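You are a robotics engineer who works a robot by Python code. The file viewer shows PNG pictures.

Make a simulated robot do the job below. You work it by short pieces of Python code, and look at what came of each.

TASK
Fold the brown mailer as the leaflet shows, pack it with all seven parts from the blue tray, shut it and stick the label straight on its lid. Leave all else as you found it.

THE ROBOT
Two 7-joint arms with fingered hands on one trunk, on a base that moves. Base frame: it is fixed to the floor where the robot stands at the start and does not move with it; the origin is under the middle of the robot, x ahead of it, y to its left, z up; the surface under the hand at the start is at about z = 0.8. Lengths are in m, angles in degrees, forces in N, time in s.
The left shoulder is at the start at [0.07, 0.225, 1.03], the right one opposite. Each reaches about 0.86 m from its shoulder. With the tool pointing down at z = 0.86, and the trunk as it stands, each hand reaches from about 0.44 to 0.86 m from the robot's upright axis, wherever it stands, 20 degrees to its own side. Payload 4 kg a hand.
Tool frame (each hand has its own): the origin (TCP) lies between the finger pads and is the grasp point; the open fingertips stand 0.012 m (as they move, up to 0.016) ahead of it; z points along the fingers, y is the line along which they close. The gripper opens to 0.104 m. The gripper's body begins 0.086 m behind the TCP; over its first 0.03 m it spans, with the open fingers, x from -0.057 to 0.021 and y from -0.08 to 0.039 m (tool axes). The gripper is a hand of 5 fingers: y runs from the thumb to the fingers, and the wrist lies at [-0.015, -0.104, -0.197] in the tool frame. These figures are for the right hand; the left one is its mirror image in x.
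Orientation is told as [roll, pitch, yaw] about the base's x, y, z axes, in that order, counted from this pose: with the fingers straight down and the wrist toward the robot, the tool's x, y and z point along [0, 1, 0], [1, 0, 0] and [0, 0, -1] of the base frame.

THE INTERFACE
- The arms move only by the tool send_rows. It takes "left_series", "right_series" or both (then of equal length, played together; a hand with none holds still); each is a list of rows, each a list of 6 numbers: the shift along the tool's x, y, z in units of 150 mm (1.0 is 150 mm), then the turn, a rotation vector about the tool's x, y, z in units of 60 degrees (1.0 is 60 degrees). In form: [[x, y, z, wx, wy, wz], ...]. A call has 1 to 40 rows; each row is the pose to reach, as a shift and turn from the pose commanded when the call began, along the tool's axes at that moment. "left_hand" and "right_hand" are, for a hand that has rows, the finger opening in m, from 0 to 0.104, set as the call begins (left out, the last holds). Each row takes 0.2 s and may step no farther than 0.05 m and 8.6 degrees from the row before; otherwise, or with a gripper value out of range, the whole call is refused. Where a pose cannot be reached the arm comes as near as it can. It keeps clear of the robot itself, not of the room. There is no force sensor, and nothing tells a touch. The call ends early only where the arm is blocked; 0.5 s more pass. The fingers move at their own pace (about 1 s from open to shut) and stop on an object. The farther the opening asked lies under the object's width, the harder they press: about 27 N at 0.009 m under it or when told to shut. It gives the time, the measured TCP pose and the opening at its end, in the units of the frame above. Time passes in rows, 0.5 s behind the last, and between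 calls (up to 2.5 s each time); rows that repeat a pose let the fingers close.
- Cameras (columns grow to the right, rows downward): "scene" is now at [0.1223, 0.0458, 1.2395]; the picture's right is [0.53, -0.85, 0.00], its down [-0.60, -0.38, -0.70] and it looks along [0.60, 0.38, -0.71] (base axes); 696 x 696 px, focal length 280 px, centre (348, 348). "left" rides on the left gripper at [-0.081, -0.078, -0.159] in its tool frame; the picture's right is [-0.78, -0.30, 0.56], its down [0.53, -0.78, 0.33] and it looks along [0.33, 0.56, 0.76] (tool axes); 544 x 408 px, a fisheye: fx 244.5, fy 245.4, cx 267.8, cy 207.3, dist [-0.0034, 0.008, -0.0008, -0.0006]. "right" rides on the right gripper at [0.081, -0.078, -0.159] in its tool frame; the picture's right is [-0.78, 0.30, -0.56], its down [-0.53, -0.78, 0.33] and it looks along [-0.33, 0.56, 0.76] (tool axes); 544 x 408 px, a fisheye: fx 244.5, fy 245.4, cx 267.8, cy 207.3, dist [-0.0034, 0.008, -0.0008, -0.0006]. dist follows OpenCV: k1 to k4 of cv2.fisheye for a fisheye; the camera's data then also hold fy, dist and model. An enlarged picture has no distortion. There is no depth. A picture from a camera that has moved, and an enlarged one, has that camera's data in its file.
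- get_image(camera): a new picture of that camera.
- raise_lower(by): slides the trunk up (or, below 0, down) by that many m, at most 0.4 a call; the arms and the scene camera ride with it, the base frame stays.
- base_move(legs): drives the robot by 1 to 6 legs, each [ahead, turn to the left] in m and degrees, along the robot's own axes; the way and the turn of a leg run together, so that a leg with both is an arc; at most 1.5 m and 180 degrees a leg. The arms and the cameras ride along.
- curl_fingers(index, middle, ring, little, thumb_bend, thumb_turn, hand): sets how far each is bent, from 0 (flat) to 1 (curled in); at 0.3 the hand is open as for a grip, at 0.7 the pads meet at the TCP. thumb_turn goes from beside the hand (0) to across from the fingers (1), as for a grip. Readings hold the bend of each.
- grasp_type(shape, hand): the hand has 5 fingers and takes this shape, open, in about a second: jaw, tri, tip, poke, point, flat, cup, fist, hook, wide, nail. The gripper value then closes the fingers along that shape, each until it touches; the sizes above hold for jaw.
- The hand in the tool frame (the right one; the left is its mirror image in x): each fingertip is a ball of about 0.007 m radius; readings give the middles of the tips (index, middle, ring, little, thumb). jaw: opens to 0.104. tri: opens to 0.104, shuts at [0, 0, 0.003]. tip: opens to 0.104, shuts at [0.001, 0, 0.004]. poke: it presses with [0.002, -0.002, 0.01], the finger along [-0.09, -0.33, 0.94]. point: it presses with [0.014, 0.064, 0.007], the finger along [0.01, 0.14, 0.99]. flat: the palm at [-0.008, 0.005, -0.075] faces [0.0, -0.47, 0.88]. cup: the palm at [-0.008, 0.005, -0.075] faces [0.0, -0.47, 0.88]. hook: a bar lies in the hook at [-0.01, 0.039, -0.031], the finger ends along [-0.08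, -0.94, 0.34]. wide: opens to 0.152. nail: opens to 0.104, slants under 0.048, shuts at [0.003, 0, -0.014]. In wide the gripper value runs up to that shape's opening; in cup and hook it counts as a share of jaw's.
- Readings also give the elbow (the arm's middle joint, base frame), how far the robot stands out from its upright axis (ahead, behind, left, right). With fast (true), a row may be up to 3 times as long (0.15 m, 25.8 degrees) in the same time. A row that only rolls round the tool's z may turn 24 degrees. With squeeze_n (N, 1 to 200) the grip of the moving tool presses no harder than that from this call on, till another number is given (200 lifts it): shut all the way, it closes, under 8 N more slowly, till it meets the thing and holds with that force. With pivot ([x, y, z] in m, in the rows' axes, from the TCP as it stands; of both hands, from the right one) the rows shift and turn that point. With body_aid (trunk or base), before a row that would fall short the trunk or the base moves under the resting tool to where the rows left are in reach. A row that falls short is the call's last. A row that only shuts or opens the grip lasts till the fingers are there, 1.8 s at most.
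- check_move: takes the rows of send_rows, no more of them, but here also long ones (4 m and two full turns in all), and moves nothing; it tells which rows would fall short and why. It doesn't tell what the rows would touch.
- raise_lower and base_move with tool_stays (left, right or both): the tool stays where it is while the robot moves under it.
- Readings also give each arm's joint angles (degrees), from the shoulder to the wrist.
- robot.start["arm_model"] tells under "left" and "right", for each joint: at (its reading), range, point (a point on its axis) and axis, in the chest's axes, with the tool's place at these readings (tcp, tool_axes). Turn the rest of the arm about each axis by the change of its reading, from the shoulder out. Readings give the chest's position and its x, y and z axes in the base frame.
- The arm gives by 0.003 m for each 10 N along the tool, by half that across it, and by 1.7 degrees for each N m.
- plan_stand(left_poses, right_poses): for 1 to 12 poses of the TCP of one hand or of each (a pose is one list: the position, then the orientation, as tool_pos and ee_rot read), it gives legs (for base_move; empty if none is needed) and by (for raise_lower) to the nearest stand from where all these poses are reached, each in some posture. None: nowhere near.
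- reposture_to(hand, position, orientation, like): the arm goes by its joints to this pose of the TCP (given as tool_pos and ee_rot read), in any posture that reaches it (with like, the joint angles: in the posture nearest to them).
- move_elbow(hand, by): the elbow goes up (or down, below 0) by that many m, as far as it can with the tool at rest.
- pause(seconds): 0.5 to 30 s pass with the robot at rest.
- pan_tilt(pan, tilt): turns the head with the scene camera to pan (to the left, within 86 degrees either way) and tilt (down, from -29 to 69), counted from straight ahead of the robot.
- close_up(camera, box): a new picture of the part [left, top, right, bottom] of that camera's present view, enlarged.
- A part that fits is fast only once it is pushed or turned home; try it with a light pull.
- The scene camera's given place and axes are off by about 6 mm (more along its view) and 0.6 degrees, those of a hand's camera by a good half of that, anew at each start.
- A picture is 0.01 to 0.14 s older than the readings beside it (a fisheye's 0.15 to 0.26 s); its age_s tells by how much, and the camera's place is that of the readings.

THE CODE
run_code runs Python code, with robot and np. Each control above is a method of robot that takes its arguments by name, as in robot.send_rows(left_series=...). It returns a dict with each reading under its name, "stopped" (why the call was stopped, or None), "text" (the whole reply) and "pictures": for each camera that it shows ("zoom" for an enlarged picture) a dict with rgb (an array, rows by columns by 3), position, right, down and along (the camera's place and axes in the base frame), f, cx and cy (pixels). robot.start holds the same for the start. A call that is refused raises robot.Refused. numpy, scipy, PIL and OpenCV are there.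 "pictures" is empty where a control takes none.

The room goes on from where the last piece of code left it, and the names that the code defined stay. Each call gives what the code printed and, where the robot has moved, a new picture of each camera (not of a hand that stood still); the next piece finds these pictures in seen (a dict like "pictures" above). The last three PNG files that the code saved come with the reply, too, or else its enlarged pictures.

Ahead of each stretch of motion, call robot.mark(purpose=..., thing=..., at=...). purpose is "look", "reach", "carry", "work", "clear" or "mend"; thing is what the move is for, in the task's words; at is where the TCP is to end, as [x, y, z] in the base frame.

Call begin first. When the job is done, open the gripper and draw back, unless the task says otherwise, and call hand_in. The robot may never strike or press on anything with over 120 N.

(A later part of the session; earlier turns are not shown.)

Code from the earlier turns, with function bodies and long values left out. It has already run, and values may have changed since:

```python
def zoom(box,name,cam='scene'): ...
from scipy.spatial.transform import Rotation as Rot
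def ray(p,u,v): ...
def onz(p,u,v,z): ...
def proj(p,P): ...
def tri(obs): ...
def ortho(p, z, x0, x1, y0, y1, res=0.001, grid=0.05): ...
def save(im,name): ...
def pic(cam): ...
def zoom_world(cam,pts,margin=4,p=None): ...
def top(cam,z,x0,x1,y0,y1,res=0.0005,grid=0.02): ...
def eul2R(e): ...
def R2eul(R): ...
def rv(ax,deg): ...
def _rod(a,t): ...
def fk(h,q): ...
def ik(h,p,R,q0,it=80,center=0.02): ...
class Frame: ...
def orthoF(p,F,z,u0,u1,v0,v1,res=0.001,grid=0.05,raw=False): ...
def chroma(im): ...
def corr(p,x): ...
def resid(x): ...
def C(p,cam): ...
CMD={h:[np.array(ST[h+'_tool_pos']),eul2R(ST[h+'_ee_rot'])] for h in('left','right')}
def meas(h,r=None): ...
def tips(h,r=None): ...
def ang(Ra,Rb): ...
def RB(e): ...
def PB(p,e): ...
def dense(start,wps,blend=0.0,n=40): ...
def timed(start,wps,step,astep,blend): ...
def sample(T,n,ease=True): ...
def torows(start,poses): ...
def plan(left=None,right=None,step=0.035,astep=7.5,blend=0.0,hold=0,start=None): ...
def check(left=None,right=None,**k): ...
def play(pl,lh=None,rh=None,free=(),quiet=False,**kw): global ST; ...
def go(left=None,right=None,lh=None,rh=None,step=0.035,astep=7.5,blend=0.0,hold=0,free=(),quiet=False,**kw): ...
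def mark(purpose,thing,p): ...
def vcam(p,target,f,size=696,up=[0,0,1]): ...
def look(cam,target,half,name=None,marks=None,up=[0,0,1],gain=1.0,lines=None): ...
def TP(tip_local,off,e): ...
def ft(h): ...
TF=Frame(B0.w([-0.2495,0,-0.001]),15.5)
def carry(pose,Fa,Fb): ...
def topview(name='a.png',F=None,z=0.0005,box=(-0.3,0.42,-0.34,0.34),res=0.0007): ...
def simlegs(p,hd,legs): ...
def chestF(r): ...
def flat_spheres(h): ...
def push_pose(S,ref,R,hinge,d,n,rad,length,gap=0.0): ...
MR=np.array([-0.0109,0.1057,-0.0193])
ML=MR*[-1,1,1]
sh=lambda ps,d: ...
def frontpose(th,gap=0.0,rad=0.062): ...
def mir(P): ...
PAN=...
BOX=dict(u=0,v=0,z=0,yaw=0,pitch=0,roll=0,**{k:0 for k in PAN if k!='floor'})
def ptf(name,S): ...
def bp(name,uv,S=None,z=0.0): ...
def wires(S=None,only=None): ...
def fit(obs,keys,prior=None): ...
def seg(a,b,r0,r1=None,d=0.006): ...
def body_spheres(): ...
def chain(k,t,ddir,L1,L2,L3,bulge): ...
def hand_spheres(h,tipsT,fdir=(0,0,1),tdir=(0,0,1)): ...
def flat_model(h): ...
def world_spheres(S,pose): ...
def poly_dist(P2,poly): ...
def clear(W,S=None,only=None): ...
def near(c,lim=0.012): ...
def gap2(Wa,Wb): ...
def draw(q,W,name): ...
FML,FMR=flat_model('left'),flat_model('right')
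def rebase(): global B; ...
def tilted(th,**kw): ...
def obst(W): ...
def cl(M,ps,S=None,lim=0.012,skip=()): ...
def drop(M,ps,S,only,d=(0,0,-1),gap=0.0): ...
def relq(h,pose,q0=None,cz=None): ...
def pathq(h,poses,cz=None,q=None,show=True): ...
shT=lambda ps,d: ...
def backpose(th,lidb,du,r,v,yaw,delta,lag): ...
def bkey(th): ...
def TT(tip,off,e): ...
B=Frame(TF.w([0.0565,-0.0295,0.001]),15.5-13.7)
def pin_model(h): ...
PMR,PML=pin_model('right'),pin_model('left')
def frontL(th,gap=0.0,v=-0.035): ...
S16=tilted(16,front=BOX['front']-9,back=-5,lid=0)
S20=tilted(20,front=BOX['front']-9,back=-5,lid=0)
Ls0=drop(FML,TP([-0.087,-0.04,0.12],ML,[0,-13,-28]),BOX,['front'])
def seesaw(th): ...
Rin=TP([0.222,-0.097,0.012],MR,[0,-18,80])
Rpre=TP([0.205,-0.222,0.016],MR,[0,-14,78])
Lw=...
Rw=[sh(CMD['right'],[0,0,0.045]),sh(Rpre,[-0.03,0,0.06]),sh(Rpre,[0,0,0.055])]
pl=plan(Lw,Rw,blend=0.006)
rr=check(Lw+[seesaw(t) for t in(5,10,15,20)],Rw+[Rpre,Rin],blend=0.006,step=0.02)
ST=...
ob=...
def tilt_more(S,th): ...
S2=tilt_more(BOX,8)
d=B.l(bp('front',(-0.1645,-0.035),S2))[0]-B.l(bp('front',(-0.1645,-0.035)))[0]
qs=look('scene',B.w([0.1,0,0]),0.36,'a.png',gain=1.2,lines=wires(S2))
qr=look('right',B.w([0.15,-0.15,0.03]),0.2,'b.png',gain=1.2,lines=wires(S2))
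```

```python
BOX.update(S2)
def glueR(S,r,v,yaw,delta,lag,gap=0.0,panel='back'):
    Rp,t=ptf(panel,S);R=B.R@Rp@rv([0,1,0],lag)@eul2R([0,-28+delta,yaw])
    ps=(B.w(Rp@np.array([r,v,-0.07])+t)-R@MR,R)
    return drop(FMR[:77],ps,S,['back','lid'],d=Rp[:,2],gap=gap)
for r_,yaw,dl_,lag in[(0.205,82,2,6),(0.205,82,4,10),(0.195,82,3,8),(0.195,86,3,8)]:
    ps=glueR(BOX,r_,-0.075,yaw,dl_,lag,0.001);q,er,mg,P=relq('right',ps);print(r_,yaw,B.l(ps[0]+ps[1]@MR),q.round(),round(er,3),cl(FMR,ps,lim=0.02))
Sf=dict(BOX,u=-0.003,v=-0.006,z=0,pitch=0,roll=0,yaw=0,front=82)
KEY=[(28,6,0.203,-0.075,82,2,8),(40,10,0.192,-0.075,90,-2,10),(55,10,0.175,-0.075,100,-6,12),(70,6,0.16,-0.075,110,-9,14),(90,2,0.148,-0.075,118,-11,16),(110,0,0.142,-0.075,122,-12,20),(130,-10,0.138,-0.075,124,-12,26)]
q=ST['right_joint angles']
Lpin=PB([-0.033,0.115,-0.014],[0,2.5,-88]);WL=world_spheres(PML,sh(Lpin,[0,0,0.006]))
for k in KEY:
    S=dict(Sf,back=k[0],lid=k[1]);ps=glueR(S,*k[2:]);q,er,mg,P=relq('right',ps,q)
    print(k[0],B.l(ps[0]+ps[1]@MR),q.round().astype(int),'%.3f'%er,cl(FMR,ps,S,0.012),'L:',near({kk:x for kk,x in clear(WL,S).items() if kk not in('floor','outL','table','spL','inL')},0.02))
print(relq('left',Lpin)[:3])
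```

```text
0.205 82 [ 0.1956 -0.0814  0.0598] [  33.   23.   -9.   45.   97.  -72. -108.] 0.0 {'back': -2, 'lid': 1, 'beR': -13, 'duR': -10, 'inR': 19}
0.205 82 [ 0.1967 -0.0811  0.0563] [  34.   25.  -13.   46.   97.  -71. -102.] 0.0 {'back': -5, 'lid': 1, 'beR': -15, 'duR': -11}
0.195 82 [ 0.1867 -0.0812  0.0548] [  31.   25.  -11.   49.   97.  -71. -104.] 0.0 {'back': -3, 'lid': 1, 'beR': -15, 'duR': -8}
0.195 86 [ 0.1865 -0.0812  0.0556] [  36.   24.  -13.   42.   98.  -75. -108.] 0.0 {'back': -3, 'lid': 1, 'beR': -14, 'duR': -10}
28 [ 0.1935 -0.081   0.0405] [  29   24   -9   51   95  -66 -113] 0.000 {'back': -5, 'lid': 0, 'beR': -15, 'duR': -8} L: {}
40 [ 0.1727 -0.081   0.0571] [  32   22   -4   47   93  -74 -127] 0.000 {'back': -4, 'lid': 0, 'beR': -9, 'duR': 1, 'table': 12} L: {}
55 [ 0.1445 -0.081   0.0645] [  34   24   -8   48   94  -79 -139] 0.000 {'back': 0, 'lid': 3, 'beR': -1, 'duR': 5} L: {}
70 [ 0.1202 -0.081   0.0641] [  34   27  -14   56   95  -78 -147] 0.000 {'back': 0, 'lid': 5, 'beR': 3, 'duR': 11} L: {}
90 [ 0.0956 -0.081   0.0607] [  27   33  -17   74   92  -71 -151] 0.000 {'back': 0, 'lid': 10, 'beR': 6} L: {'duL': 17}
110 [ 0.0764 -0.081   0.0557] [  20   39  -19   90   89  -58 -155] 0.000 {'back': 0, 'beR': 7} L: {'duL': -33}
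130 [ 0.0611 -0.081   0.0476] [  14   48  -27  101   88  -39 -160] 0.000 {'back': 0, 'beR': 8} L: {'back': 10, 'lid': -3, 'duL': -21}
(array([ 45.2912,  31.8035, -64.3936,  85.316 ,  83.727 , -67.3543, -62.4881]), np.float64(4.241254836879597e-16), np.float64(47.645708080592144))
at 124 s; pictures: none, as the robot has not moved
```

```python
from scipy.optimize import minimize
def glue2(S,r,v,yaw,delta,lag,gap=0.0):
    Rp,t=ptf('back',S);R=B.R@Rp@rv([0,1,0],lag)@eul2R([0,-28+delta,yaw])
    ps=(B.w(Rp@np.array([r,v,-0.05])+t)-R@MR,R)
    return drop(FMR[TIPI],ps,S,['back','lid'],d=Rp[:,2],gap=gap)
FT=np.array([[0.0123,0.096,-0.0252],[-0.0109,0.1057,-0.0193],[-0.0334,0.0991,-0.0239]])
TIPI=np.where(np.linalg.norm(FMR[:,None,:3]-FT[None],axis=-1).min(1)<0.0065)[0]
REST=np.setdiff1d(np.arange(len(FMR)),TIPI)
def optkey(S,x0,q0,v=-0.072):
    sc=np.array([0.01,8,6,8])
    def cost(z):
        x=x0+z*sc;ps=glue2(S,x[0],v,*x[1:]);W=world_spheres(FMR[REST],ps);c=clear(W,S,['back','lid','beR','duR','outR','inR'])
        pen=max(0,-0.001-c['back'])*3+max(0,-0.001-c['lid'])*3+max(0,-0.003-c['beR'])+max(0,-0.003-c['duR'])+2*sum(max(0,0.007-c[k]) for k in('outR','inR','table'))
        F=chestF(ST);q,er,mg,P=ik('right',F.l(ps[0])-[0,0,ST['chest position'][2]],F.R.T@ps[1],q0,it=14,center=0.0)
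        return pen*1e3+er*2e3+max(0,14-mg)*0.3+max(0,28-q[3])*0.3+0.4*z@z
    s=minimize(cost,np.zeros(4),method='Nelder-Mead',options=dict(maxfev=120,initial_simplex=np.vstack([np.zeros(4),np.eye(4)*[0.7,0.7,-0.7,-0.7]])))
    return x0+s.x*sc
q=np.array([33,23,-9,45,97,-72,-108.]);OPT=[]
for name,S,x0 in[('rock',dict(BOX),[0.205,88,-3,0])]+[(k[0],dict(Sf,back=k[0],lid=k[1]),[k[2],k[4]+4,k[5]-3,k[6]-6]) for k in KEY[:4]]:
    x=optkey(S,np.array(x0,float),q);ps=glue2(S,x[0],-0.072,*x[1:]);q,er,mg,P=relq('right',ps,q);OPT.append((name,x))
    print(name,x,B.l(ps[0]+ps[1]@MR),q.round().astype(int),'%.3f'%er,cl(FMR,ps,S,0.012))
```

```text
rock [ 0.2092 88.0547 -2.8524  0.2565] [ 0.1974 -0.0791  0.0677] [  46   19    0   20   90  -82 -129] 0.000 {'back': 2, 'lid': -1, 'beR': -3, 'duR': -11, 'inR': 7}
28 [ 0.1907 93.2168 -3.0377  4.1623] [ 0.1801 -0.078   0.0395] [  44   19   -4   25   88  -80 -133] 0.000 {'back': -1, 'lid': -1, 'beR': -6, 'duR': -3, 'table': 7}
40 [ 0.1924 94.8723 -5.0211  4.2479] [ 0.1704 -0.078   0.0603] [  38   21   -4   38   92  -79 -137] 0.000 {'back': 0, 'lid': 0, 'beR': -3, 'duR': 1, 'table': 7}
55 [  0.175 104.     -9.      6.   ] [ 0.1422 -0.078   0.0661] [  38   23  -10   44   94  -81 -147] 0.000 {'back': 0, 'lid': 2, 'beR': 4, 'duR': 5}
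70 [  0.16 114.   -12.     8.  ] [ 0.1178 -0.078   0.0649] [  36   27  -17   56   95  -79 -151] 0.000 {'back': 0, 'lid': 3, 'beR': 7, 'duR': 10}
at 124 s; pictures: none, as the robot has not moved
```

```python
S26=dict(Sf,back=27,lid=7)
H=glue2(S26,0.2,-0.072,87,-1,3);print(B.l(H[0]+H[1]@MR),relq('right',H)[:3]);print(cl(FMR,H,BOX,0.015),cl(FMR,H,S26,0.015))
mid=(sh(H,[-0.005,-0.07,-0.012])[0],Rot.from_matrix(np.array([CMD['right'][1],H[1]])).mean().as_matrix())
mid=(B.w([0.205,-0.15,0.022])-mid[1]@MR,mid[1])
Rw=[mid,H];pl=plan(None,Rw,blend=0.015,step=0.02)
print([cl(FMR,p,lim=0.008) for p in pl['right']]);o=pathq('right',pl['right'])
rr=check(None,Rw,blend=0.015,step=0.02)
```

```text
[ 0.1885 -0.078   0.0432] (array([  34.7115,   21.6876,   -7.4472,   40.7233,   95.1012,  -71.9729, -123.9288]), np.float64(2.392233645884868e-16), np.float64(38.723325068115344))
{'lid': 12, 'beR': 5, 'duR': -4, 'inR': -8, 'table': 8} {'back': -4, 'lid': -2, 'beR': -11, 'duR': -8, 'inR': 8, 'table': 8}
[{}, {}, {}, {}, {}, {}, {'beR': 7}, {'beR': 6, 'duR': 4}, {'beR': 6, 'duR': -1, 'inR': 0}, {'beR': 5, 'duR': -4, 'inR': -8, 'table': 8}]
[  47   47  -62   41  133  -63 -103] er 0.000 mg 30 elbow [-0.12 -0.46  0.27]
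[  44   44  -53   41  127  -64 -104] er 0.000 mg 37 elbow [-0.13 -0.45  0.25]
[  41   41  -45   41  122  -65 -106] er 0.000 mg 38 elbow [-0.13 -0.44  0.24]
[  40   38  -38   40  117  -66 -109] er 0.000 mg 37 elbow [-0.13 -0.42  0.23]
[  39   35  -33   39  114  -67 -112] er 0.000 mg 37 elbow [-0.13 -0.41  0.22]
[  37   33  -28   40  111  -67 -115] er 0.000 mg 37 elbow [-0.13 -0.4   0.21]
[  36   30  -24   41  108  -67 -117] er 0.000 mg 38 elbow [-0.14 -0.39  0.2 ]
[  36   28  -20   41  106  -68 -120] er 0.000 mg 39 elbow [-0.14 -0.38  0.19]
[  35   26  -17   41  104  -69 -123] er 0.000 mg 38 elbow [-0.14 -0.37  0.19]
[  35   24  -15   41  102  -69 -124] er 0.000 mg 38 elbow [-0.14 -0.36  0.18]
10 rows; every row is in reach
right fingertips at the last pose, as now bent (base frame): [[0.504, 0.156, 0.833], [0.524, 0.166, 0.843], [0.546, 0.156, 0.847], [0.564, 0.13, 0.861], [0.477, 0.111, 0.821]]
at 124 s; pictures: scene
```

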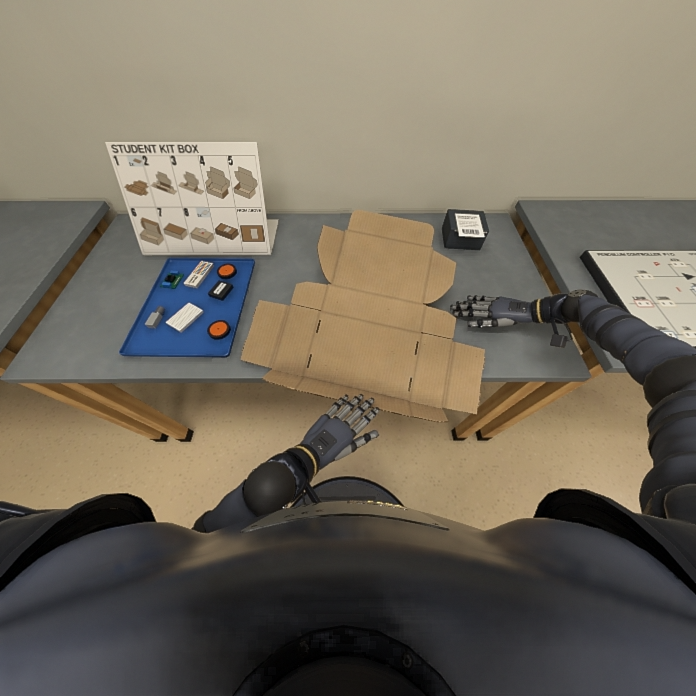

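```python
H0=glue2(S26,0.203,-0.076,88,0,12,gap=0.002);print(B.l(H0[0]+H0[1]@MR),cl(FMR,H0,BOX,0.015))
mid=(B.w([0.205,-0.15,0.02])-H0[1]@MR,H0[1])
Rw=[mid,H0];pl=plan(None,Rw,blend=0.015,step=0.02);cs=[cl(FMR,p,lim=0.008) for p in pl['right']];print(cs)
ok=all(c.get('inR',9)>=2 and c.get('beR',9)>=0 and c.get('table',9)>=3 for c in cs)
rr=check(None,Rw,blend=0.015,step=0.02)
if ok and 'every row is in reach' in rr['text']:
    mark('reach','brown mailer: lid',H0[0])
    r=play(pl)
    Sm=tilt_more(BOX,-7);d=B.l(bp('front',(-0.1645,-0.035),Sm))[0]-B.l(bp('front',(-0.1645,-0.035)))[0]
    Lw=[sh(CMD['left'],d),sh(CMD['left'],[0.012,0,0.04]),sh(CMD['left'],[0.015,0,0.068])]
    mark('clear','brown mailer: front wall',Lw[-1][0])
    r=go(Lw,None,step=0.011)
    BOX.update(tilt_more(BOX,-8));BOX['front']=80
    qs=look('scene',B.w([0.1,0,0]),0.36,'a.png',gain=1.2,lines=wires())
    qr=look('right',B.w([0.1,-0.1,0.03]),0.2,'b.png',gain=1.2,lines=wires())
```

```text
[ 0.1936 -0.082   0.0398] {'beR': 4, 'duR': 1, 'inR': 11}
[{}, {}, {}, {}, {'table': 5}, {'table': 0}, {'table': 3}, {'table': 7}, {}, {'beR': 6, 'duR': 5}, {'beR': 4, 'duR': 1}]
11 rows; right hand would fall short: row 5, 6, 7 (row 5: the arm is stretched; short by 0.007 m and 2.0 degrees; another posture of the arm reaches the last pose; with body_aid the robot looks for a place from which the rows are in reach)
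right fingertips at the last pose, as now bent (base frame): [[0.508, 0.151, 0.833], [0.529, 0.162, 0.84], [0.552, 0.152, 0.84], [0.572, 0.127, 0.852], [0.481, 0.106, 0.827]]
at 124 s; pictures: scene
```

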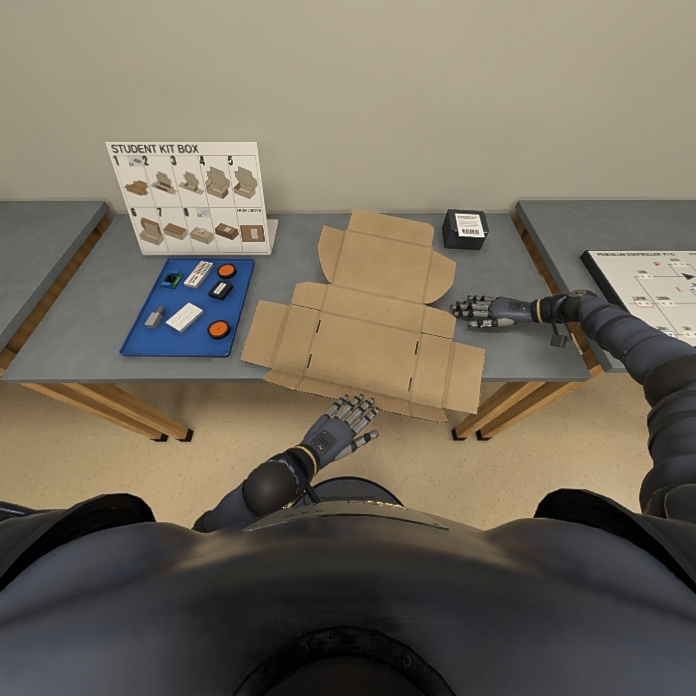

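```python
Rm=Rot.from_matrix(np.array([CMD['right'][1],H0[1]])).mean([0.4,0.6]).as_matrix()
mid=(B.w([0.2,-0.15,0.026])-Rm@MR,Rm)
Rw=[mid,H0];pl=plan(None,Rw,blend=0.015,step=0.02);cs=[cl(FMR,p,lim=0.008) for p in pl['right']];print(cs)
ok=all(c.get('inR',9)>=2 and c.get('beR',9)>=0 and c.get('table',9)>=3 and c.get('duR',9)>=0 for c in cs)
rr=check(None,Rw,blend=0.015,step=0.02)
if ok and 'every row is in reach' in rr['text']:
    mark('reach','brown mailer: lid',H0[0])
    r=play(pl)
    Sm=tilt_more(BOX,-7);d=B.l(bp('front',(-0.1645,-0.035),Sm))[0]-B.l(bp('front',(-0.1645,-0.035)))[0]
    Lw=[sh(CMD['left'],d),sh(CMD['left'],[0.014,0,0.04]),sh(CMD['left'],[0.025,0,0.062])]
    mark('clear','brown mailer: front wall',Lw[-1][0])
    r=go(Lw,None,step=0.011)
    BOX.update(tilt_more(BOX,-8));BOX['front']=80
    qs=look('scene',B.w([0.1,0,0]),0.36,'a.png',gain=1.2,lines=wires())
    qr=look('right',B.w([0.1,-0.1,0.03]),0.2,'b.png',gain=1.2,lines=wires())
```

```text
[{}, {}, {}, {}, {}, {'beR': 5}, {'beR': 3}, {'beR': 3, 'duR': 8}, {'beR': 3, 'duR': 4}, {'beR': 4, 'duR': 1}]
10 rows; every row is in reach
right fingertips at the last pose, as now bent (base frame): [[0.508, 0.151, 0.833], [0.529, 0.162, 0.84], [0.552, 0.152, 0.84], [0.572, 0.127, 0.852], [0.481, 0.106, 0.827]]
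right at [ 0.1984 -0.1659 -0.0275] err mm [ 1.  -0.1  0.7] deg 0.2 gap 0.0961 q [  47   32  -57   34  138  -64 -124] chest 1.220
left at [-0.1979 -0.0089  0.0604] err mm [-1.   1.2  0. ] deg 0.2 gap 0.0 q [ -3  29 -57 141  -7 -68  25] chest 1.219
at 129 s; pictures: scene, right, left, a.png, b.png
```

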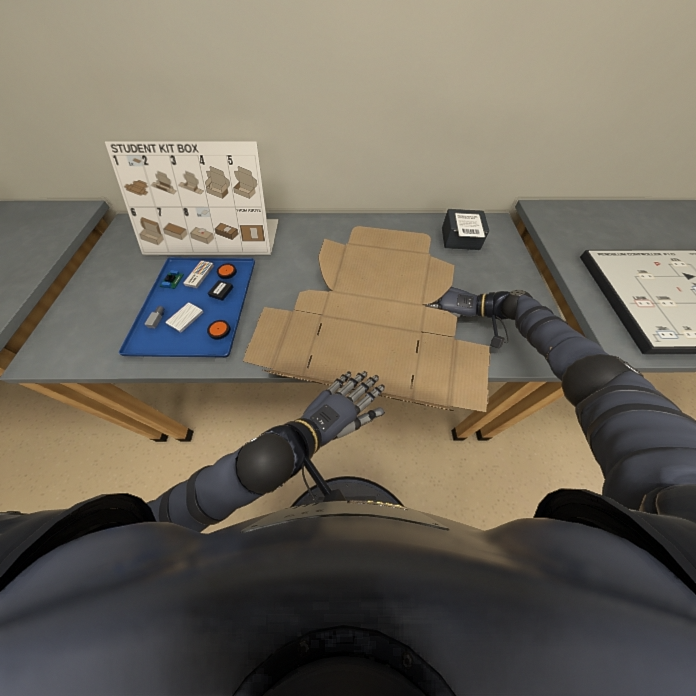

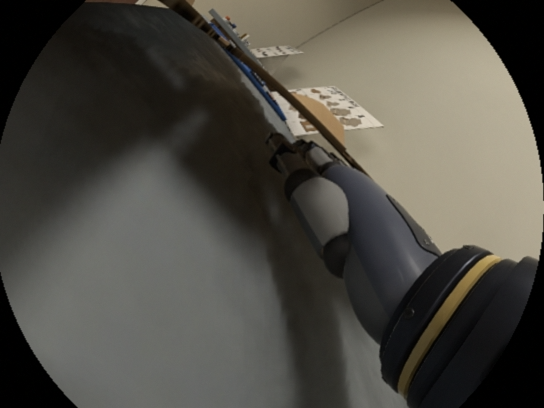

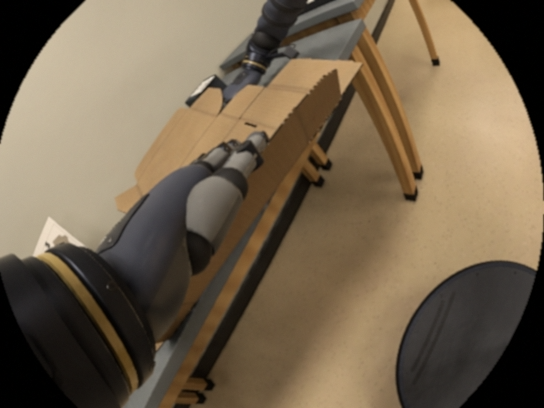

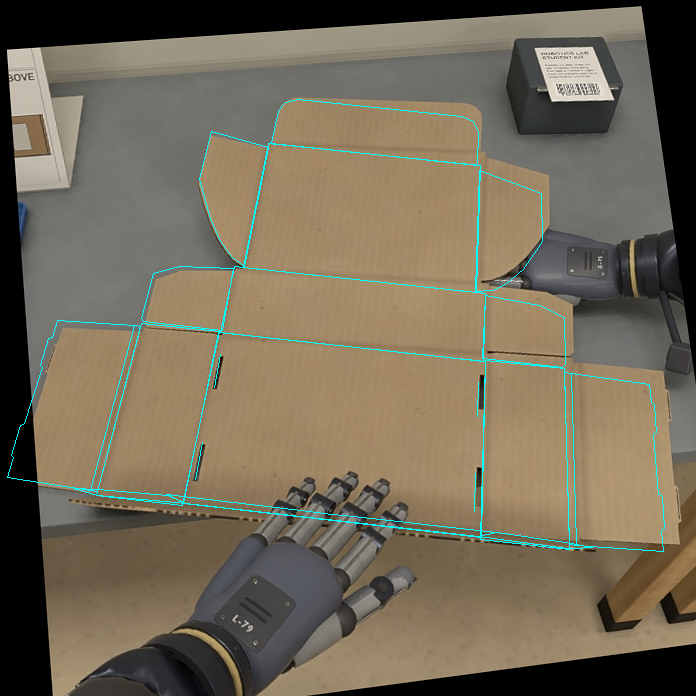

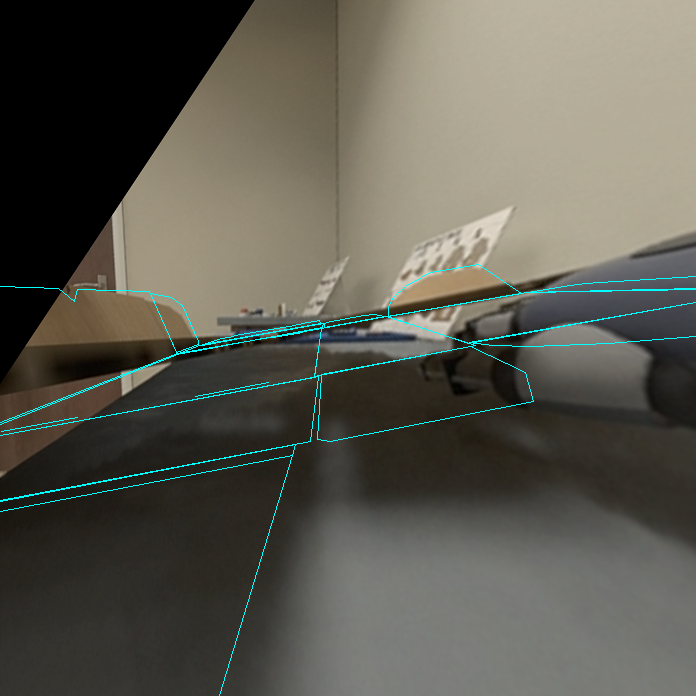

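```python
ql=look('left',B.w([0.05,-0.2,0.04]),0.2,'b.png',gain=1.2)
qs2=look('scene',B.w([0.08,-0.26,0.04]),0.12,'c.png',gain=1.2)
ob=[(qs,222,356,'floor',(0.0635,0.1267)),(qs,217,388,'floor',(0.028,0.1267)),(qs,198,481,'floor',(-0.0635,0.1267)),(qs,482,375,'floor',(0.0635,-0.1267)),(qs,481,409,'floor',(0.028,-0.1267)),(qs,479,468,'floor',(-0.028,-0.1267)),
(qs,549,176,'duR',(0.303,-0.191)),(qs,486,152,'lid',(0.334,-0.1215)),(qs,663,371,'inR',(0.081,-0.294)),(qs,680,544,'inR',(-0.081,-0.294)),(qs,62,328,'inL',(0.081,0.294)),(qs,573,303,'beR',(0.146,-0.212)),(qs,597,550,'feR',(-0.146,-0.212)),(qs,68,500,'feL',(-0.146,0.212)),(qs,211,133,'duL',(0.303,0.191))]
fit(ob,['u','v','z','yaw','pitch','roll','front','back'])
print(B.l(bp('inR',[(0.081,-0.294),(-0.081,-0.294)])),B.l(bp('inL',[(0.081,0.294),(-0.081,0.294)])),cl(FMR,meas('right'),lim=0.03))
for f in(0.75,0.5,0.25,0):
    S=dict(BOX);S.update({k:BOX[k]*f for k in('z','pitch','roll')},back=27*(1-f));print(f,cl(FMR,meas('right'),S,lim=0.03))
```

```text
{'u': -0.0061, 'v': -0.0066, 'z': 0.0214, 'yaw': -0.2, 'pitch': -10.1, 'roll': -1.9, 'front': 73.2, 'back': 1.4} res mm [1.  1.7 1.6 0.9 0.8 1.2 1.  1.2 1.  0.7 1.9 1.7 0.2 1.4 2.1]
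[[ 0.0706 -0.3006  0.0467]
 [-0.0888 -0.3     0.0182]] [[ 0.0765  0.287   0.0252]
 [-0.083   0.2875 -0.0033]] {'back': 16, 'lid': 10, 'beR': 9, 'duR': -2, 'inR': -4, 'table': 18}
0.75 {'back': 9, 'lid': 7, 'beR': 2, 'duR': -6, 'inR': 1, 'table': 18}
0.5 {'back': 4, 'lid': 5, 'beR': -3, 'duR': -6, 'inR': 10, 'table': 18}
0.25 {'back': -1, 'lid': 2, 'beR': -8, 'duR': -6, 'inR': 20, 'table': 18}
0 {'back': -6, 'lid': 0, 'beR': -10, 'duR': -9, 'table': 18}
at 129 s; pictures: b.png, c.png
```

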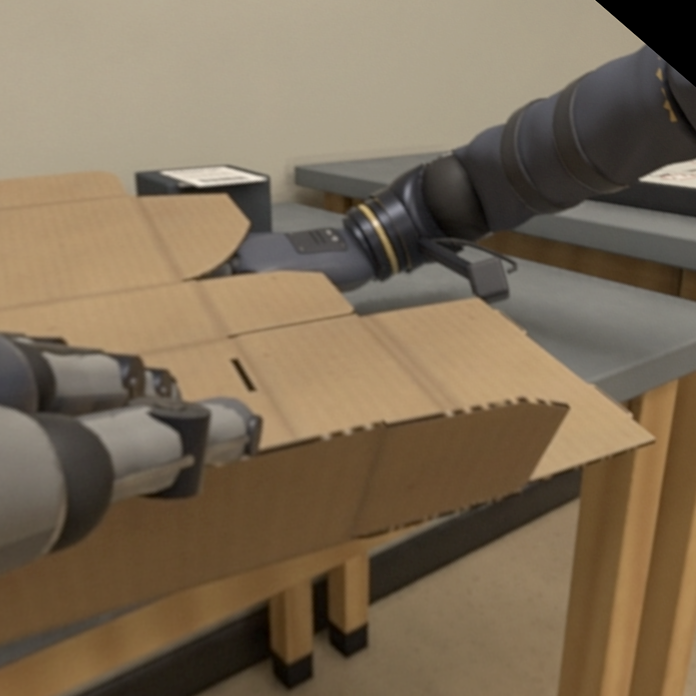

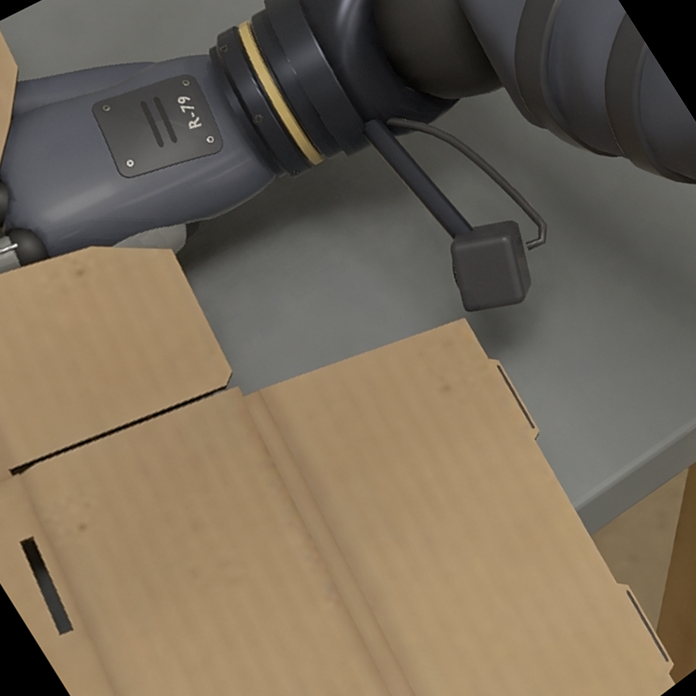

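```python
Sf=dict(BOX,u=-0.004,v=-0.006,z=0,pitch=0,roll=0,yaw=0,back=27,lid=7)
Lpin=PB([-0.036,0.109,-0.0135],[0,2.5,-88]);Lh=sh(Lpin,[0,0,0.075])
Lw=[sh(CMD['left'],[0.02,0.01,0.025]),Lh]
pl=plan(Lw,None,blend=0.02);cs=[cl(FML,p,lim=0.01) for p in pl['left']];print(cs,cl(PML,Lh,lim=0.03))
rr=check(Lw+[Lpin],None,blend=0.02)
if all(min(list(c.values())+[9])>3 for c in cs) and 'every row is in reach' in rr['text']:
    mark('reach','brown mailer: floor',Lpin[0])
    r=play(pl,free=('left',))
    ST=robot.curl_fingers(thumb_bend=0.0,thumb_turn=1.0,hand='left');print(ST['left_fingertips'])
    H=glue2(dict(Sf,back=30,lid=8),0.198,-0.072,89,-2,4)
    r=go([sh(Lpin,[0,0,0.04]),sh(Lpin,[0,0,0.015]),Lpin],None,step=0.009);print(ST['left_fingertips'])
    BOX.update(Sf)
    qs=look('scene',B.w([0.1,0,0]),0.36,'a.png',gain=1.2,lines=wires())
    ql=look('left',B.w([0.1,-0.1,0.03]),0.2,'b.png',gain=1.2,lines=wires())
```

```text
[{}, {}, {}, {}, {}, {}, {}, {}, {}, {}, {}, {}] {}
14 rows; every row is in reach
left fingertips at the last pose, as now bent (base frame): [[0.289, 0.247, 0.806], [0.312, 0.24, 0.8], [0.334, 0.25, 0.805], [0.354, 0.272, 0.818], [0.257, 0.284, 0.83]]
left at [-0.0354  0.1097  0.0608] err mm [ 0.6  0.7 -0.7] deg 0.3 gap 0.0 q [ 47  32 -57  94  83 -77 -54] chest 1.220
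[[-0.0118, 0.0974, -0.0241], [0.0114, 0.1062, -0.0184], [0.0328, 0.0976, -0.0239], [0.0554, 0.0756, -0.036], [-0.0839, -0.0193, -0.0297]]
left at [-0.0333  0.1079 -0.0061] err mm [ 2.7 -1.1  7.4] deg 1.1 gap 0.1629 q [ 42  30 -58  88  79 -71 -60] chest 1.220
[[-0.0118, 0.0974, -0.0241], [0.0125, 0.1088, -0.022], [0.0328, 0.0976, -0.0239], [0.0554, 0.0756, -0.036], [0.0084, -0.0806, -0.0102]]
at 136 s; pictures: scene, right, left, a.png, b.png
```

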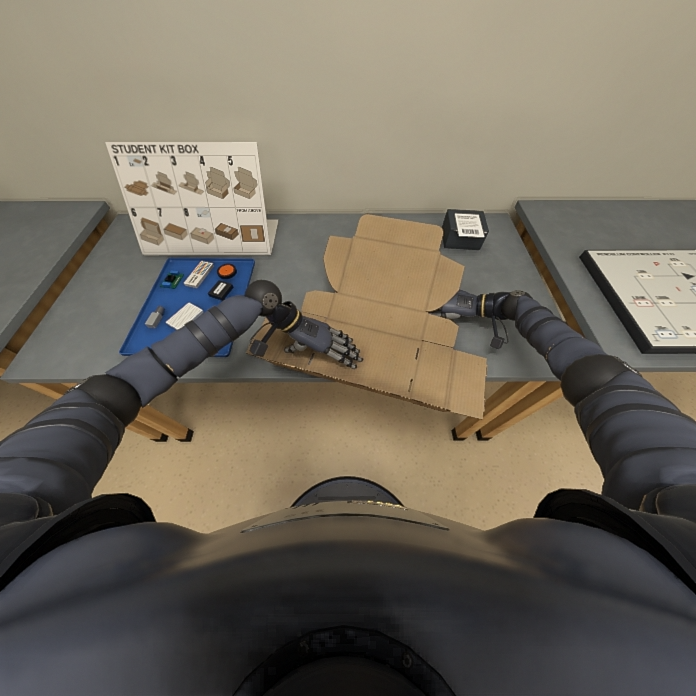

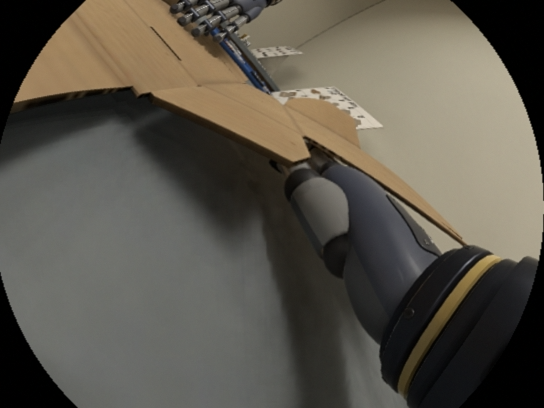

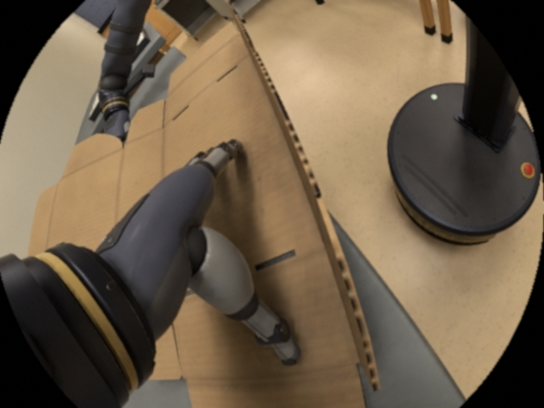

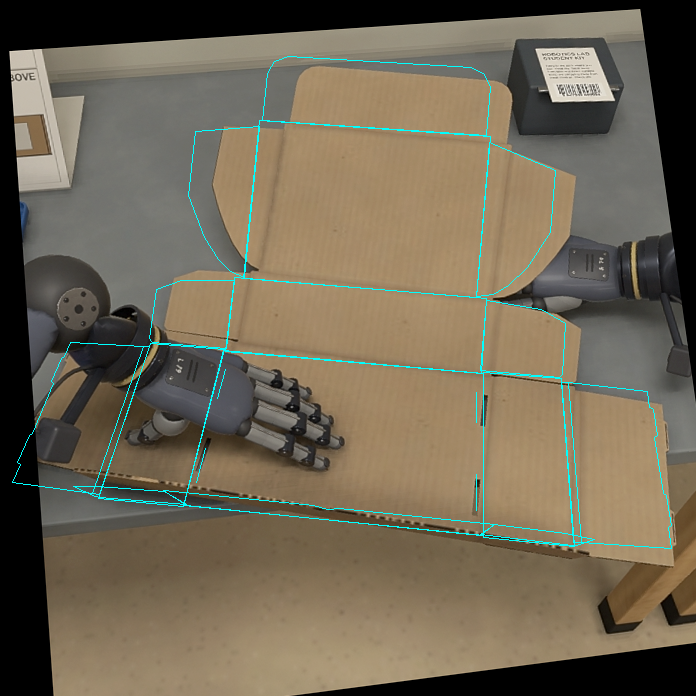

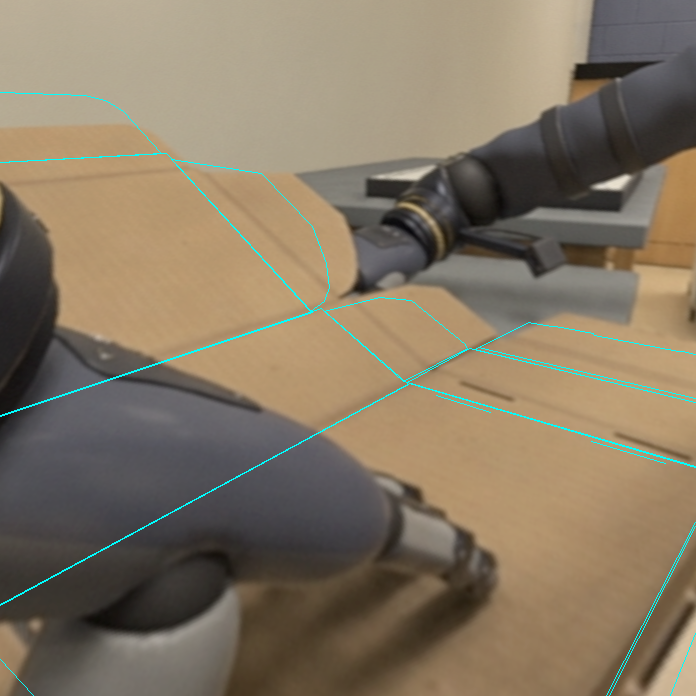

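```python
qr=look('right',B.w([0.05,-0.15,0.02]),0.17,'c.png',gain=1.4)
ob=[(qs,486,395,'floor',(0.0635,-0.1267)),(qs,484,426,'floor',(0.028,-0.1267)),(qs,478,479,'floor',(-0.028,-0.1267)),(qs,476,515,'floor',(-0.0635,-0.1267)),(qs,208,438,'floor',(-0.028,0.1267)),
(qs,575,177,'duR',(0.303,-0.191)),(qs,513,143,'lid',(0.334,-0.1215)),(qs,284,124,'lid',(0.334,0.1215)),(qs,662,405,'inR',(0.081,-0.294)),(qs,673,566,'inR',(-0.081,-0.294)),(qs,580,329,'beR',(0.146,-0.212)),(qs,172,281,'beL',(0.146,0.212)),(qs,589,554,'feR',(-0.146,-0.212)),(qs,258,269,'lid',(0.166,0.122)),(qs,238,340,'back',(0.088,0.131)),
(ql,461,383,'floor',(0.0635,-0.1267)),(ql,514,400,'floor',(0.028,-0.1267)),(ql,616,434,'floor',(-0.028,-0.1267)),(ql,690,458,'floor',(-0.0635,-0.1267)),(ql,568,314,'inR',(0.081,-0.294)),(ql,441,286,'beR',(0.146,-0.212)),(ql,294,173,'duR',(0.303,-0.191))]
fit(ob,['u','v','z','yaw','pitch','roll','front','back','lid','duR','beR','outR'])
print(B.l(bp('floor',[(0.0865,-0.133),(-0.0865,-0.133),(0.0865,0.133),(-0.0865,0.133)])))
print(B.l(tips('left')),TF.l(tips('left')))
```

```text
{'u': -0.0033, 'v': -0.0089, 'z': 0.0046, 'yaw': -4.8, 'pitch': 0.5, 'roll': -2.1, 'front': 71.5, 'back': 36.9, 'lid': -11.5, 'duR': -1.4, 'beR': -7.0, 'outR': -0.7} res mm [1.6 1.8 0.9 1.9 1.1 2.8 1.  1.6 2.3 2.7 1.6 2.5 0.3 1.6 3.1 1.4 0.8 1.9 1.5 3.4 1.2 3.5]
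[[ 0.0718 -0.1486  0.0088]
 [-0.1006 -0.1341  0.0103]
 [ 0.094   0.1163 -0.0011]
 [-0.0784  0.1308  0.0005]]
[[-0.0406  0.0089  0.0127]
 [-0.0158 -0.0012  0.0103]
 [ 0.0039  0.0109  0.013 ]
 [ 0.0254  0.0332  0.0265]
 [-0.0289  0.1882  0.0084]] [[ 0.0198 -0.0127  0.0137]
 [ 0.0416 -0.0283  0.0113]
 [ 0.0636 -0.0213  0.014 ]
 [ 0.0897 -0.0045  0.0275]
 [ 0.0733  0.1588  0.0094]]
at 136 s; pictures: c.png
```

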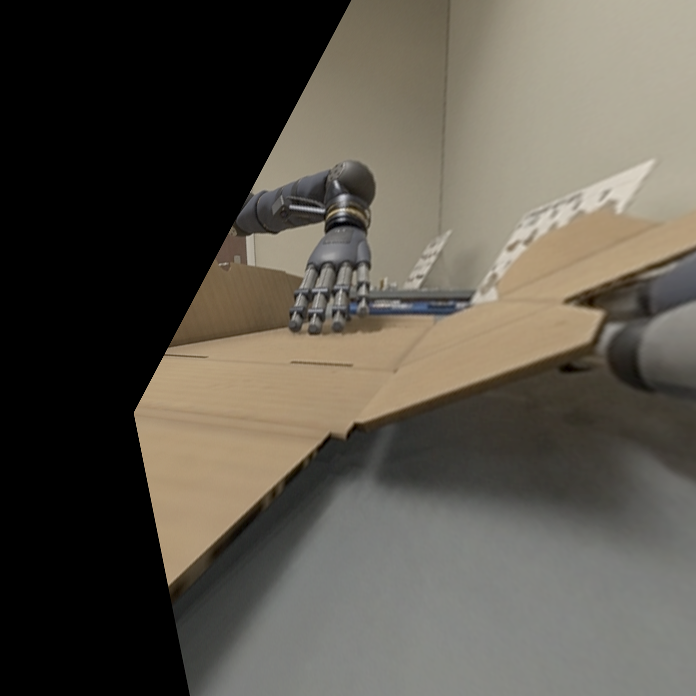

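```python
BOX.update(z=0,pitch=0,roll=0,beR=0,duR=0,outR=0);rebase();print(TF.l(B.o),B.deg-15.5)
Rp_,t_=ptf('back',BOX);print((B.l(tips('right'))-t_)@Rp_,R2eul(Rp_.T@B.R.T@CMD['right'][1]))
KEY=[(42,4,0.18,96,-7,4),(55,2,0.166,104,-10,6),(70,0,0.158,112,-12,8),(90,0,0.152,118,-13,12),(110,0,0.148,122,-13,17),(132,-10,0.145,124,-13,24)]
KA=np.array(KEY,float)
def sweep(th):
    k=[np.interp(th,KA[:,0],KA[:,j]) for j in range(6)];S=dict(BOX,back=th,lid=k[1]);return glue2(S,k[2],-0.068,*k[3:]),S
q=np.array(ST['right_joint angles']);WL=world_spheres(PML,meas('left'))
for th in(42,48,55,62,70,80,90,100,110,120,132):
    ps,S=sweep(th);o=pathq('right',[ps,ps],q=q,show=False);q=o[-1][0]
    c=clear(world_spheres(FMR[REST],ps),S)
    print(th,B.l(ps[0]+ps[1]@MR),q.round().astype(int),'%.3f'%o[-1][1],near(c,0.008),'L:',near({kk:x for kk,x in clear(WL,S).items() if kk in('back','lid','duL','beL','tuck')},0.02))
rr=check(None,[sweep(t)[0] for t in(42,48,55,62,70,80,90,100,110,120,132)],step=0.015,astep=5)
```

```text
[ 0.0519 -0.0388  0.001 ] -18.36035371170052
[[ 0.1824 -0.0693 -0.0296]
 [ 0.2022 -0.0558 -0.0381]
 [ 0.22   -0.0669 -0.0507]
 [ 0.2449 -0.0901 -0.0552]
 [ 0.1564 -0.1157 -0.0206]] [ 24.9145 -27.9244  80.5715]
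42 [ 0.1622 -0.068   0.0548] [  33   33  -29   50  121  -64 -139] 0.000 {'back': 0, 'lid': 1, 'beR': 1, 'duR': 2, 'table': -5} L: {}
48 [ 0.1518 -0.068   0.0575] [  31   30  -20   51  110  -70 -141] 0.000 {'back': 1, 'lid': 2, 'beR': 3, 'duR': 4, 'table': -1} L: {}
55 [ 0.14   -0.068   0.0588] [  31   28  -15   54  103  -73 -144] 0.000 {'back': 1, 'lid': 2, 'beR': 5, 'duR': 8, 'table': 6} L: {}
62 [ 0.1306 -0.068   0.0615] [  29   28  -13   59   99  -74 -145] 0.000 {'back': 2, 'lid': 3, 'beR': 6} L: {}
70 [ 0.1202 -0.068   0.063 ] [  28   29  -13   65   95  -74 -147] 0.000 {'back': 2, 'lid': 3, 'beR': 7} L: {}
80 [ 0.1085 -0.068   0.0649] [  25   31  -13   74   92  -71 -148] 0.000 {'back': 3, 'lid': 5, 'beR': 7} L: {}
90 [ 0.0971 -0.068   0.0647] [  22   34  -14   82   90  -67 -149] 0.000 {'back': 3, 'lid': 7, 'beR': 8} L: {}
100 [ 0.0865 -0.068   0.0637] [  18   37  -14   90   87  -61 -150] 0.000 {'back': 4, 'beR': 8} L: {'duL': 5}
110 [ 0.0765 -0.068   0.061 ] [  14   40  -16   98   84  -54 -150] 0.000 {'back': 4} L: {'duL': -24}
120 [ 0.0673 -0.068   0.0575] [  11   44  -19  104   82  -45 -151] 0.000 {'back': 5} L: {'duL': -37}
132 [ 0.0573 -0.068   0.0516] [   9   51  -26  109   77  -32 -149] 0.000 {'back': 5} L: {'back': 14, 'lid': 0, 'duL': -29}
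22 rows; every row is in reach
right fingertips at the last pose, as now bent (base frame): [[0.389, 0.136, 0.839], [0.384, 0.158, 0.851], [0.384, 0.162, 0.874], [0.373, 0.154, 0.906], [0.395, 0.083, 0.844]]
at 136 s; pictures: scene
```

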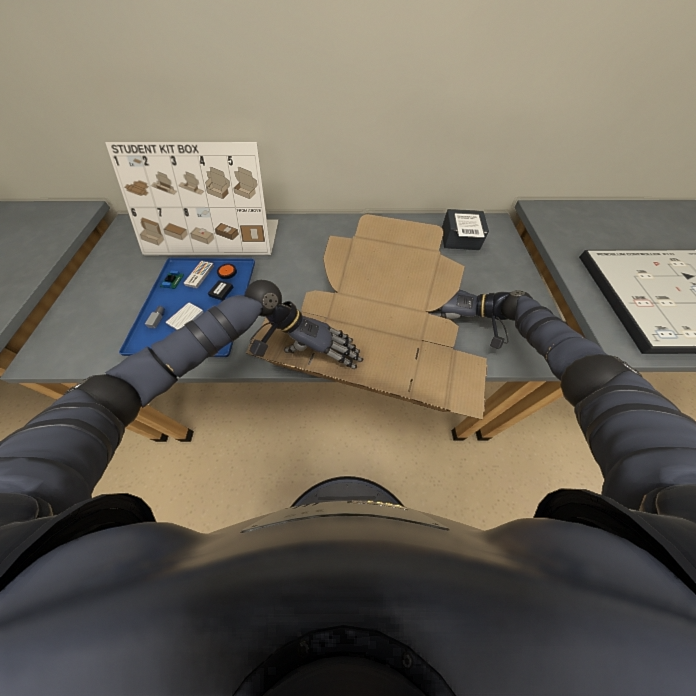

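```python
KA[0]=[42,4,0.183,100,-5,5];KA[1]=[55,2,0.168,108,-9,7];KA[2]=[70,0,0.158,114,-12,8]
ths=(42,48,55,62,70,80,90,95)
cs=[near(clear(world_spheres(FMR[REST],sweep(t)[0]),sweep(t)[1]),0.008) for t in ths];print(cs)
Rw=[sweep(t)[0] for t in ths];rr=check(None,Rw,step=0.012,astep=5)
if all(c.get('table',9)>2 for c in cs) and 'every row is in reach' in rr['text']:
    mark('work','brown mailer: back wall',Rw[-1][0])
    r=go(None,Rw,step=0.012,astep=5);ft('right');ft('left')
    BOX.update(back=95,lid=0)
    qs=look('scene',B.w([0.05,0,0.1]),0.33,'a.png',gain=1.2,lines=wires())
    ql=look('left',B.w([0.07,-0.1,0.06]),0.2,'b.png',gain=1.2,lines=wires())
    qr=look('right',B.w([0.07,-0.1,0.06]),0.17,'c.png',gain=1.4,lines=wires())
```

```text
[{'back': 0, 'lid': 0, 'beR': -2, 'duR': -1}, {'back': 1, 'lid': 2, 'beR': 2, 'duR': 2}, {'back': 1, 'lid': 3, 'beR': 4, 'duR': 6}, {'back': 2, 'lid': 3, 'beR': 5}, {'back': 2, 'lid': 3, 'beR': 7}, {'back': 3, 'lid': 5, 'beR': 7}, {'back': 3, 'lid': 7, 'beR': 8}, {'back': 4, 'lid': 8, 'beR': 8}]
17 rows; every row is in reach
right fingertips at the last pose, as now bent (base frame): [[0.417, 0.136, 0.849], [0.418, 0.157, 0.864], [0.429, 0.158, 0.885], [0.433, 0.147, 0.918], [0.424, 0.083, 0.845]]
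right at [ 0.1788 -0.1313  0.0765] err mm [0.7 0.7 1.4] deg 0.5 gap 0.0 q [  39   55  -55   86  120  -40 -157] chest 1.219
right tips [0.0123, 0.0983, -0.0278] [-0.0119, 0.1053, -0.02] [0.0405, 0.0566, -0.0461] | local [[0.0886, -0.0882, 0.0521], [0.1014, -0.1399, 0.0463]]
left tips [-0.0118, 0.0974, -0.0241] [0.0082, 0.1084, -0.023] [0.0003, -0.0812, -0.0101] | local [[-0.0422, 0.0136, 0.0116], [-0.0499, 0.1929, 0.0089]]
at 140 s; pictures: scene, right, a.png, b.png, c.png
```

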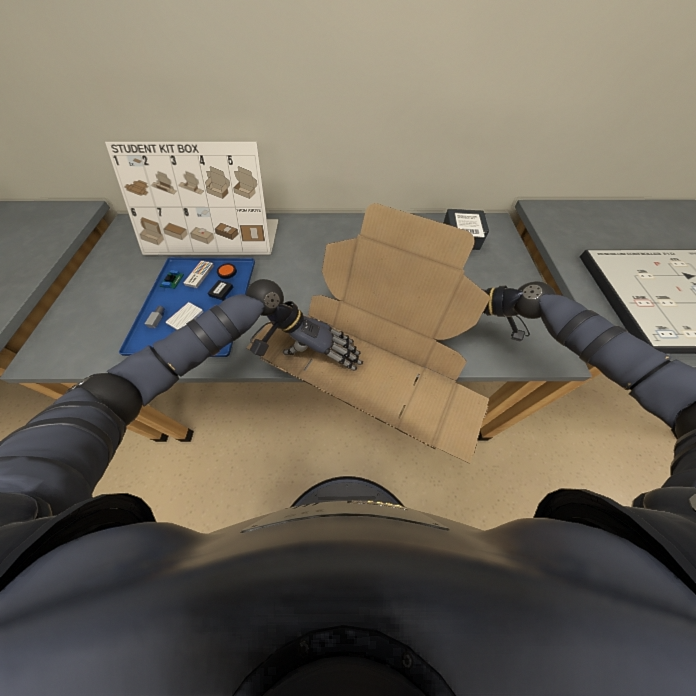

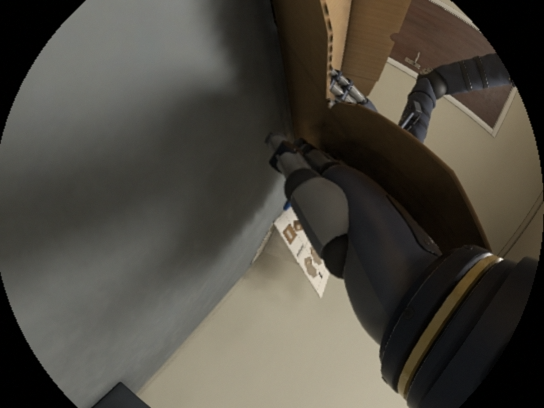

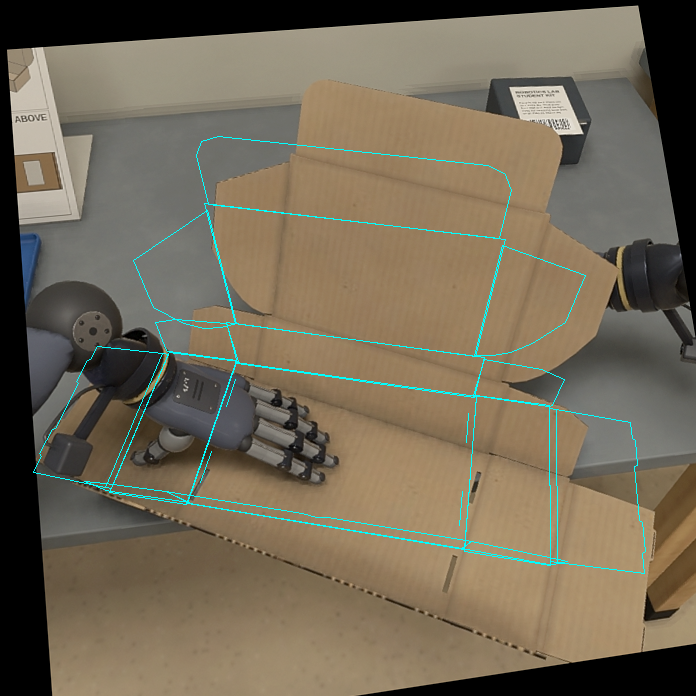

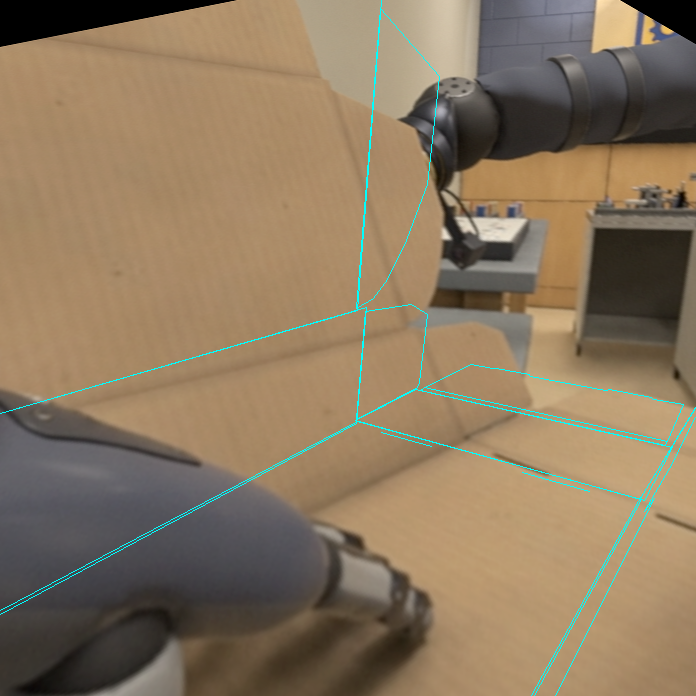

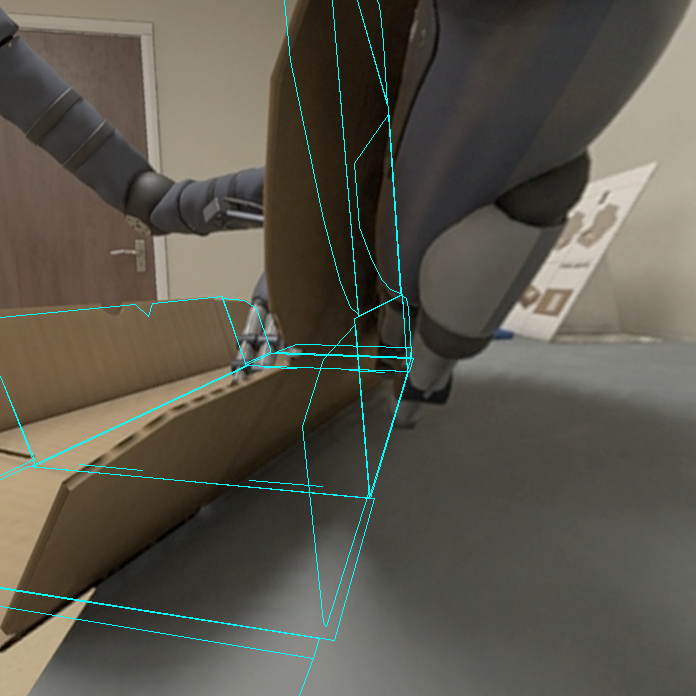

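```python
ob=[(qs,479,472,'floor',(0.0635,-0.1267)),(qs,470,505,'floor',(0.028,-0.1267)),(qs,455,556,'floor',(-0.028,-0.1267)),(qs,445,592,'floor',(-0.0635,-0.1267)),
(qs,617,267,'duR',(0.303,-0.191)),(qs,549,213,'lid',(0.334,-0.1215)),(qs,291,154,'lid',(0.334,0.1215)),(qs,654,511,'inR',(0.081,-0.294)),(qs,588,424,'beR',(0.146,-0.212)),(qs,195,311,'beL',(0.146,0.212)),(qs,545,658,'feR',(-0.146,-0.212)),(qs,272,314,'lid',(0.166,0.122)),(qs,216,183,'duL',(0.303,0.191)),(qs,100,344,'inL',(0.081,0.294)),
(ql,493,455,'floor',(0.0635,-0.1267)),(ql,550,473,'floor',(0.028,-0.1267)),(ql,656,515,'floor',(-0.028,-0.1267)),(ql,600,385,'inR',(0.081,-0.294)),(ql,329,80,'lid',(0.334,-0.1215)),(ql,410,326,'lid',(0.166,-0.122)),(qr,64,482,'beR',(0.146,-0.212))]
BOX.update(back=60,yaw=-11)
fit(ob,['u','v','z','yaw','pitch','roll','front','back','lid','duR','beR','duL'])
def com(S):
    m=0;c=np.zeros(3)
    for k,(a,b,cc,P) in PAN.items():
        P=np.array(P);x,y=P.T;cr=x*np.roll(y,-1)-np.roll(x,-1)*y;A=cr.sum()/2
        g=[((x+np.roll(x,-1))*cr).sum()/6/A,((y+np.roll(y,-1))*cr).sum()/6/A];c+=abs(A)*bp(k,g,S)[0];m+=abs(A)
    return c/m
print('com',TF.l(com(dict(BOX,back=42))),'floor corners',TF.l(bp('floor',[(0.0865,-0.133),(-0.0865,-0.133),(0.0865,0.133),(-0.0865,0.133)])))
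```

```text
{'u': -0.0492, 'v': -0.0045, 'z': 0.0043, 'yaw': -9.3, 'pitch': -1.1, 'roll': 1.5, 'front': 75.6, 'back': 50.8, 'lid': 12.9, 'duR': -5.0, 'beR': 3.6, 'duL': 44.5} res mm [ 2.1  0.9  2.8  3.6  2.   2.2  2.   1.7  3.3  7.2  3.9  2.7  0.5 11.9  2.7  1.4  2.6  4.6  2.4  5.7  1. ]
com [ 0.0616 -0.0598  0.0599] floor corners [[ 0.0188 -0.1855  0.0035]
 [-0.1344 -0.1052  0.    ]
 [ 0.1421  0.0501  0.0106]
 [-0.0111  0.1304  0.0072]]
at 140 s; pictures: none, as the robot has not moved
```

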